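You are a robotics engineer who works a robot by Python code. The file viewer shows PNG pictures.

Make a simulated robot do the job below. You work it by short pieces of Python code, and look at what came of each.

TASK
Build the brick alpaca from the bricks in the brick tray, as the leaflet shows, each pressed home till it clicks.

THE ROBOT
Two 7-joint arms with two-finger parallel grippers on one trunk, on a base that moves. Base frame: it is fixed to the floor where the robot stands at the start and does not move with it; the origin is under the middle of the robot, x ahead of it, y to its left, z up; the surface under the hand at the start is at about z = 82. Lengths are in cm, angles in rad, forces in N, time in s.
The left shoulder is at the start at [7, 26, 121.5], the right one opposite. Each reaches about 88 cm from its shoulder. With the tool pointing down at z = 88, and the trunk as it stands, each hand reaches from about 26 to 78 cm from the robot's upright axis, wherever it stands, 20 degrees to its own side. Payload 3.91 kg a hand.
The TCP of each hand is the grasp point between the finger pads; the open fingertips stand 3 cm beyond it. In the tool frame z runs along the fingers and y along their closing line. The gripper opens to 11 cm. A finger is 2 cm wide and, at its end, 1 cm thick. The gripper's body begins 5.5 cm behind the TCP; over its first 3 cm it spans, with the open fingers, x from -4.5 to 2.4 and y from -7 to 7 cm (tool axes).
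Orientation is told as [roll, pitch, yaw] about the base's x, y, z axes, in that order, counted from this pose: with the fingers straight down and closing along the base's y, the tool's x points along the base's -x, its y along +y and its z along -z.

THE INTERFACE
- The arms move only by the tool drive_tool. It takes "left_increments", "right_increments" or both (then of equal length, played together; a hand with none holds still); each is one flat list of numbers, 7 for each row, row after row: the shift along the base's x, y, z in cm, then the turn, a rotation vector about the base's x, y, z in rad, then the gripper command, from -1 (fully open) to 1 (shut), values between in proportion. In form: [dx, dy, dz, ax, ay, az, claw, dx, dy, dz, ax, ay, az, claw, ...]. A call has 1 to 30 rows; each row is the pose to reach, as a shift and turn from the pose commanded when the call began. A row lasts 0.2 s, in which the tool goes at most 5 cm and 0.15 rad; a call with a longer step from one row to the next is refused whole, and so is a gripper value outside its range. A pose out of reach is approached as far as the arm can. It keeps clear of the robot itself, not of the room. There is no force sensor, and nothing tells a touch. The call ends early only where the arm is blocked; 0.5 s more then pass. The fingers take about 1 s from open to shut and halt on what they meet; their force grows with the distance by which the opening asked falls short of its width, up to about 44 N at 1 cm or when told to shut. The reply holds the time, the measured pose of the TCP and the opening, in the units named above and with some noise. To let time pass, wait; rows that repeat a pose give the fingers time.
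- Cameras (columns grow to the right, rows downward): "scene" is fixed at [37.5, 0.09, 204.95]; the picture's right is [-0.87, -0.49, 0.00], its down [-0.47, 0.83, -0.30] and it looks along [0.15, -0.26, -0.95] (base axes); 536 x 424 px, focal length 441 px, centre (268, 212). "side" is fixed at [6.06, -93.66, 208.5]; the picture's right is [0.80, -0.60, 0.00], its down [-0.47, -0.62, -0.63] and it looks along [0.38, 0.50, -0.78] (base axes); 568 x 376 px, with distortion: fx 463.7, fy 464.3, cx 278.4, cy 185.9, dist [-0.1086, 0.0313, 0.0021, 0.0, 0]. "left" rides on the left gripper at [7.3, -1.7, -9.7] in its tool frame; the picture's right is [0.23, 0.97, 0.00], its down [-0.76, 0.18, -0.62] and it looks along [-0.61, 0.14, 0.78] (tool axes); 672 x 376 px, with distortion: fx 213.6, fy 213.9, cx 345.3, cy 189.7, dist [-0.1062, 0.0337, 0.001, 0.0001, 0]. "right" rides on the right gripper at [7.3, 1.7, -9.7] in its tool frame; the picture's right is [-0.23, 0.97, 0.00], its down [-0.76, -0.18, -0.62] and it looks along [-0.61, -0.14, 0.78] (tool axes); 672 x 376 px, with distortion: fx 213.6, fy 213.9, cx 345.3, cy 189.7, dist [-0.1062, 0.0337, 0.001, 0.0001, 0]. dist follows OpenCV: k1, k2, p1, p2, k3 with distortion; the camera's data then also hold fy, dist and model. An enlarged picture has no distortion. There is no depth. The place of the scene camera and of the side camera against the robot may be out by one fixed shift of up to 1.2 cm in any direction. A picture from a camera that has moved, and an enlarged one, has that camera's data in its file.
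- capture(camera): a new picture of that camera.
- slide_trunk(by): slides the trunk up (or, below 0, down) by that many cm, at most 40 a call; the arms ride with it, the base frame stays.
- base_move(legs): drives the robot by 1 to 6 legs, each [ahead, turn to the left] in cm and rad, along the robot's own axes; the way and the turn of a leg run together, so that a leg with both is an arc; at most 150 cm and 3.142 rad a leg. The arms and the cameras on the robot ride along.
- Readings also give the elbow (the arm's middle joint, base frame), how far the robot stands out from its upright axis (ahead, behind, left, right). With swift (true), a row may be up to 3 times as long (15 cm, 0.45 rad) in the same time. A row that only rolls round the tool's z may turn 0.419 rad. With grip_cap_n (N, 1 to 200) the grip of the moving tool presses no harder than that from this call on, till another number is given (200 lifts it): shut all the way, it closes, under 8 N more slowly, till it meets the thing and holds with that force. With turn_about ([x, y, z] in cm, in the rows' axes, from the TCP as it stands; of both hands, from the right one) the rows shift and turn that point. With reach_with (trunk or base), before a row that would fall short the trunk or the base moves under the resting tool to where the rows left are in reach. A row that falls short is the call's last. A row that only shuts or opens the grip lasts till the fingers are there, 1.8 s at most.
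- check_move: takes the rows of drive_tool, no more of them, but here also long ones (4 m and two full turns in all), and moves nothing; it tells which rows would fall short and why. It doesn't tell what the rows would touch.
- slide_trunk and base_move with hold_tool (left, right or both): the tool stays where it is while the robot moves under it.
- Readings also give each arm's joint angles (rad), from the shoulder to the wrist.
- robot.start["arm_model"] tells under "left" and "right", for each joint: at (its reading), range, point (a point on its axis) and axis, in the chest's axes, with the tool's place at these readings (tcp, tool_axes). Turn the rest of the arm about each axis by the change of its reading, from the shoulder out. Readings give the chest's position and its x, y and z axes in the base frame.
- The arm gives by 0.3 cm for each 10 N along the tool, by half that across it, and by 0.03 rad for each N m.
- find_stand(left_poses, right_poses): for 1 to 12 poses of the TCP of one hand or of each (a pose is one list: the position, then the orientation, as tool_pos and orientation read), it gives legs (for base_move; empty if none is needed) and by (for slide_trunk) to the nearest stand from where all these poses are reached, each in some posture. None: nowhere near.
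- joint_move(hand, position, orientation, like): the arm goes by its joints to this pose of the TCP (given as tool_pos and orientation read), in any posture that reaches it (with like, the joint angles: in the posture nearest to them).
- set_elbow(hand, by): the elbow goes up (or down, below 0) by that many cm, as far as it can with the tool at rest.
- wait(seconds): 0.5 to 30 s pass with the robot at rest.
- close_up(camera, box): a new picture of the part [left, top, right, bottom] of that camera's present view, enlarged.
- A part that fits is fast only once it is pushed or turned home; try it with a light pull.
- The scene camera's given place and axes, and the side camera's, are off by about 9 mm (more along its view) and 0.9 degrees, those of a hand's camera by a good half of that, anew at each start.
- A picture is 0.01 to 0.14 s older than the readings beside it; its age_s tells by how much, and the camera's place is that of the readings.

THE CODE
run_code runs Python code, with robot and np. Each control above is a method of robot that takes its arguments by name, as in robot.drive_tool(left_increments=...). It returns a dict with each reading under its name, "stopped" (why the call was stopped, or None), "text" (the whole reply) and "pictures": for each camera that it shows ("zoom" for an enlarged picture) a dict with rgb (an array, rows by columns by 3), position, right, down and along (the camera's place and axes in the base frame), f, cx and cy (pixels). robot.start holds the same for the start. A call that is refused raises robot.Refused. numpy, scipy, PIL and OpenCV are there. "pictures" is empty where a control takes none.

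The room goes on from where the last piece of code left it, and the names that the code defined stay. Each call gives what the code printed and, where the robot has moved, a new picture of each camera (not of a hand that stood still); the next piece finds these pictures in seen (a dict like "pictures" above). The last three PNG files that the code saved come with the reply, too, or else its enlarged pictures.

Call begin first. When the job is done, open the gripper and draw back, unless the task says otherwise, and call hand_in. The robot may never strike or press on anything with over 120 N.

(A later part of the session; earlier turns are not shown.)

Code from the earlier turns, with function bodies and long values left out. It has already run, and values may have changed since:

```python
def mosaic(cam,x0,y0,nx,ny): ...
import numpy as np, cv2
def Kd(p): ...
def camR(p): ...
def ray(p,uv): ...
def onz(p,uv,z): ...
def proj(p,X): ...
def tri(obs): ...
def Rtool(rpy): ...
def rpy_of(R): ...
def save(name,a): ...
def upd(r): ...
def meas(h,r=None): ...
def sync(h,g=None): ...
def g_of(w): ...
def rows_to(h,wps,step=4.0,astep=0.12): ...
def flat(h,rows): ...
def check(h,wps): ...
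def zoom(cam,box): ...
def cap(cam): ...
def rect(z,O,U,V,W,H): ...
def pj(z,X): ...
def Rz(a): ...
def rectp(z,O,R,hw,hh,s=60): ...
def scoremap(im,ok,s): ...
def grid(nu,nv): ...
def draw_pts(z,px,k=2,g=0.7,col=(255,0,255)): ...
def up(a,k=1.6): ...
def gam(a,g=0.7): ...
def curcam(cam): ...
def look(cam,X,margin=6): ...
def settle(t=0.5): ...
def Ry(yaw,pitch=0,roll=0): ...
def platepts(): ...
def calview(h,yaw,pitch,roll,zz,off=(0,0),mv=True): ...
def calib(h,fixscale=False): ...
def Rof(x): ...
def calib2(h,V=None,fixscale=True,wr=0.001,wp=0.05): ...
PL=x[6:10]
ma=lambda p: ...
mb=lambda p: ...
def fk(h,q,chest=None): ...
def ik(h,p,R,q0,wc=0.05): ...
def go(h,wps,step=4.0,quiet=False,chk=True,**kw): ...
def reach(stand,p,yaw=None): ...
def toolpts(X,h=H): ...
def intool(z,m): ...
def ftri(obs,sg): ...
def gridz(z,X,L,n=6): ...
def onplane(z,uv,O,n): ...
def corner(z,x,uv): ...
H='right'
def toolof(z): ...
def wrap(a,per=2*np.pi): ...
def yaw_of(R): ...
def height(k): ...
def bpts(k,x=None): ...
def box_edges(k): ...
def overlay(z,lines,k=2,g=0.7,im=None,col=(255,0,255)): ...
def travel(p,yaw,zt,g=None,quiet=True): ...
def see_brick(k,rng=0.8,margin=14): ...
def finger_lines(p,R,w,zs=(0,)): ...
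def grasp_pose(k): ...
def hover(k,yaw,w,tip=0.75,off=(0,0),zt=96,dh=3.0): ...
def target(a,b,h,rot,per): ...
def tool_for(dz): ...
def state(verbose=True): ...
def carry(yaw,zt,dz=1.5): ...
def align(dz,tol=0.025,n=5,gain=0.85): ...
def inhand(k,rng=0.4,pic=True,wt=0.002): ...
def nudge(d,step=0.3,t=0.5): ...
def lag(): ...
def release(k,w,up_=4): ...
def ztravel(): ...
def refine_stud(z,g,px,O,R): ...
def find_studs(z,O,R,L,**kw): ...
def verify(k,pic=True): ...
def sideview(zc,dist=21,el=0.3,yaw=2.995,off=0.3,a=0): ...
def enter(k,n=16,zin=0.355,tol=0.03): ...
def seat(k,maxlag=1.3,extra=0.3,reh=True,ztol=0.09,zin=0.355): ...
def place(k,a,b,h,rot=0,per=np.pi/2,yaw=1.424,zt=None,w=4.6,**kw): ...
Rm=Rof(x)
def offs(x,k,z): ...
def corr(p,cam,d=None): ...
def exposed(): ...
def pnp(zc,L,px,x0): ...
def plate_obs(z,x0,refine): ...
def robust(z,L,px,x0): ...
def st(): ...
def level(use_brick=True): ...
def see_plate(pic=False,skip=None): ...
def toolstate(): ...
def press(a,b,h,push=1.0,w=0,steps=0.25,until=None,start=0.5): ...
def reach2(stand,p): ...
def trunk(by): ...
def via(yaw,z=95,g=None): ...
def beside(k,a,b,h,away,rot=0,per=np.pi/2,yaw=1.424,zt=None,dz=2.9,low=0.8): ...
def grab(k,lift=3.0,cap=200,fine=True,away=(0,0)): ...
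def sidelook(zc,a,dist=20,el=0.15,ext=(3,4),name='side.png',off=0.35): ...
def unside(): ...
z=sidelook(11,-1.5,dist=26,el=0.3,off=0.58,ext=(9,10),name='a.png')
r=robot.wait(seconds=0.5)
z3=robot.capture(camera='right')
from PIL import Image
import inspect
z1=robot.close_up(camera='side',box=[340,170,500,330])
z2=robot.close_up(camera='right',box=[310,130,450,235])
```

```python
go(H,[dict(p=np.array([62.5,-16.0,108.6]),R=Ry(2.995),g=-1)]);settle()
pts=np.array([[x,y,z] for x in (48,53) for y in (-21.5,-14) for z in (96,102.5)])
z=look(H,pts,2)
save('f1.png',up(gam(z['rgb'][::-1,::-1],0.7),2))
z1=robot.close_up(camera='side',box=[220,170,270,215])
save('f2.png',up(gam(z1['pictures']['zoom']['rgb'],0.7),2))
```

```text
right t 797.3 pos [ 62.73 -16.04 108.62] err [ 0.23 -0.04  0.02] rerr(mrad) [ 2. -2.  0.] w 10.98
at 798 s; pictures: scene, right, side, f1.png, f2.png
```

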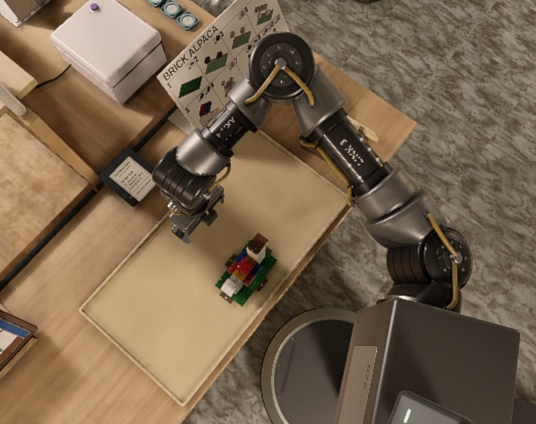

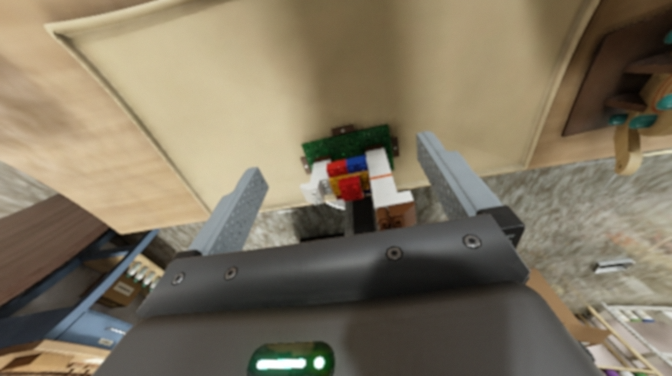

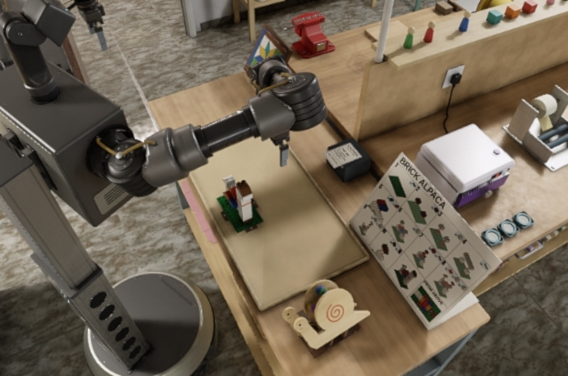

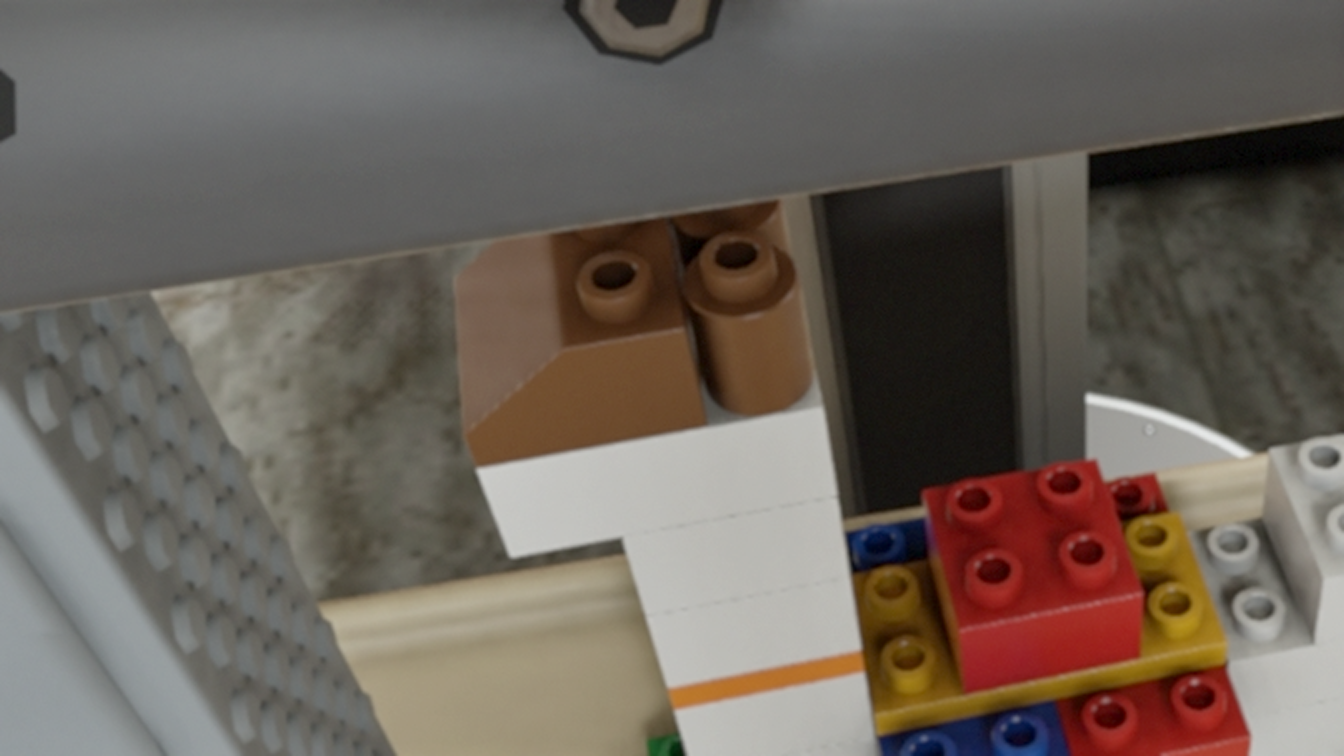

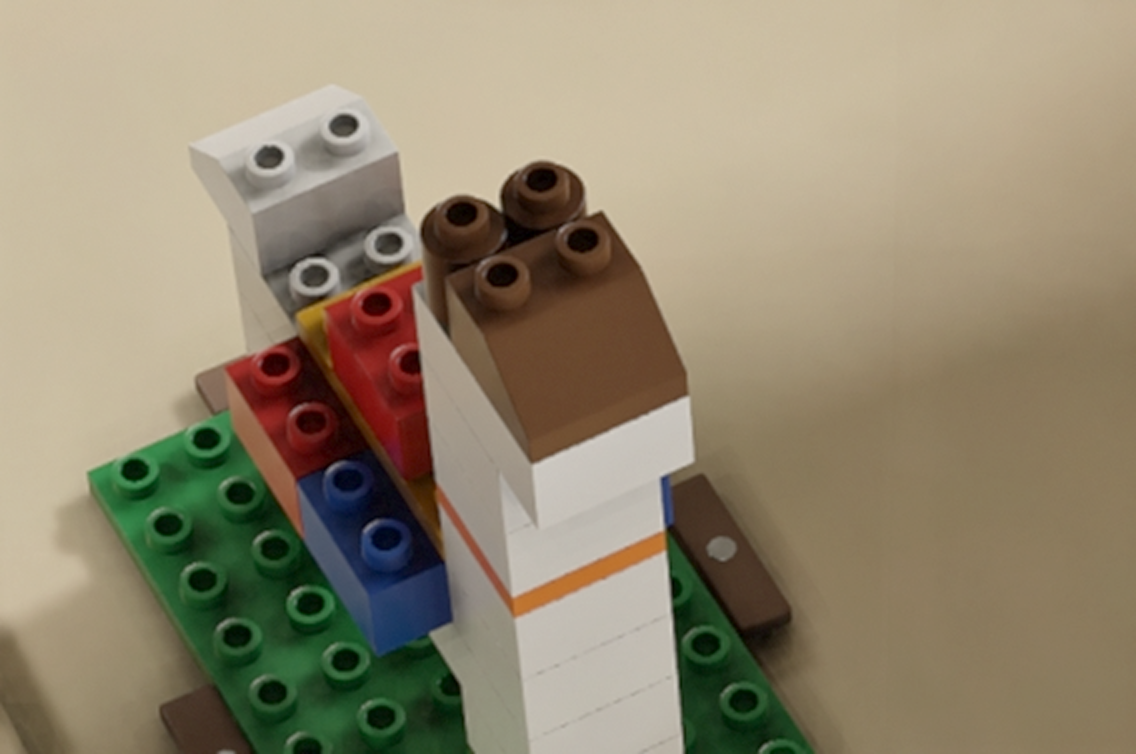

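```python
go(H,[dict(p=np.array([62.5,-16.0,116.]),g=-1)])
travel(np.array([62,-28,120.]),2.0,120,g=-1)
r=robot.wait(seconds=2)
print(r['text'][:700])
z1=robot.close_up(camera='side',box=[205,165,275,235])
save('f2.png',gam(z1['pictures']['zoom']['rgb'],0.8))
```

```text
right t 798.7 pos [ 62.47 -15.96 115.75] err [-0.03  0.04 -0.25] rerr(mrad) [-0. -2.  0.] w 10.98
t: 803.6
left_tool_pos: [37.79, 49.18, 123.98]
left_orientation: [-0.003, -0.005, -0.05]
left_width: 10.98
left_joint angles: [-0.569, 2.239, 0.731, 2.114, -1.295, 0.485, 2.299]
left_elbow: [15.31, 58.3, 153.56]
right_tool_pos: [62.2, -28.12, 119.93]
right_orientation: [0.0, 0.0, 2.004]
right_width: 10.98
right_joint angles: [2.311, 0.915, -2.243, 1.951, -1.361, 0.375, 0.747]
right_elbow: [46.48, -46.13, 149.45]
trunk travel left (down, up): [-84.9, 9.1]
robot x, y, heading: [7.19, 0.07, 0.253]
stands out: [53.5, 28.4, 62.6, 62.7]
chest position: [7.09, 0.08, 133.96]
chest axes: [[0.9685, 0.2491, -0.0002], [-0.2491, 0.9685, 0.0], [0.0002, 0.0, 1.0]]
at 804 s; pictures: scene, right, side, f2.png
```

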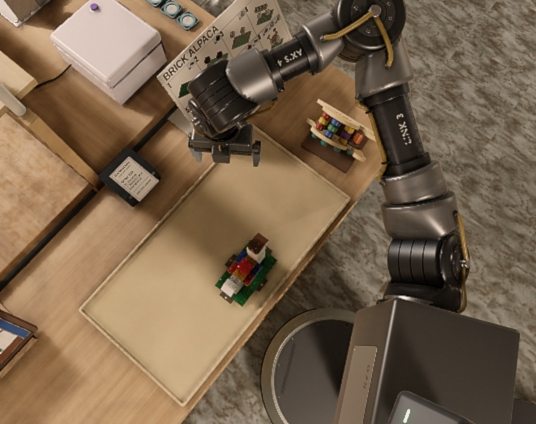

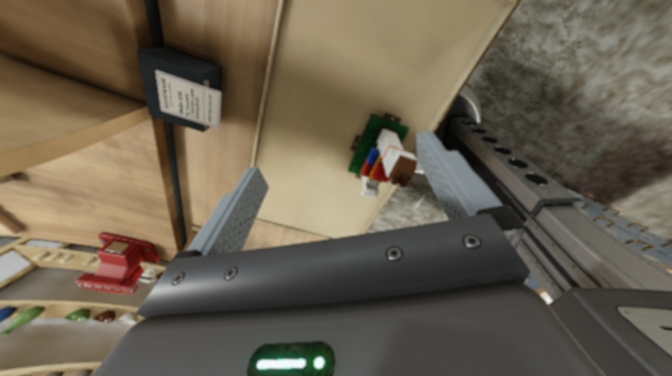

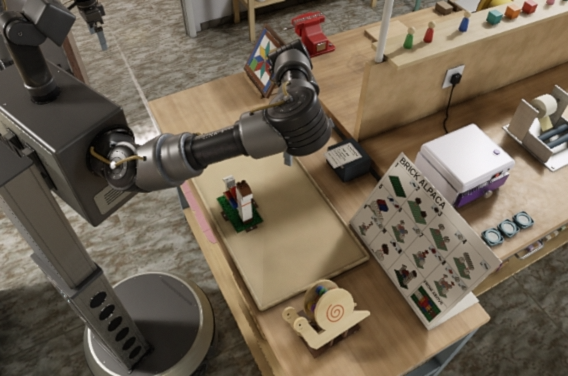

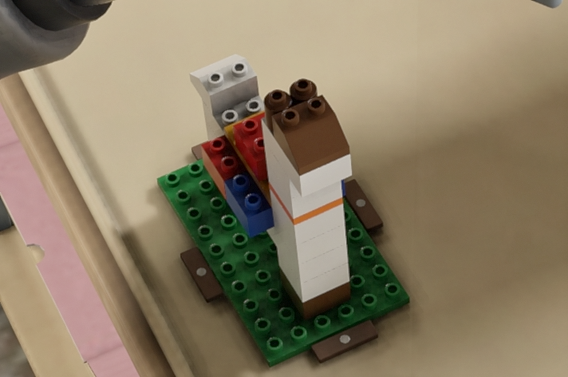

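Request:
hand_in()

```text
Handed in.
```

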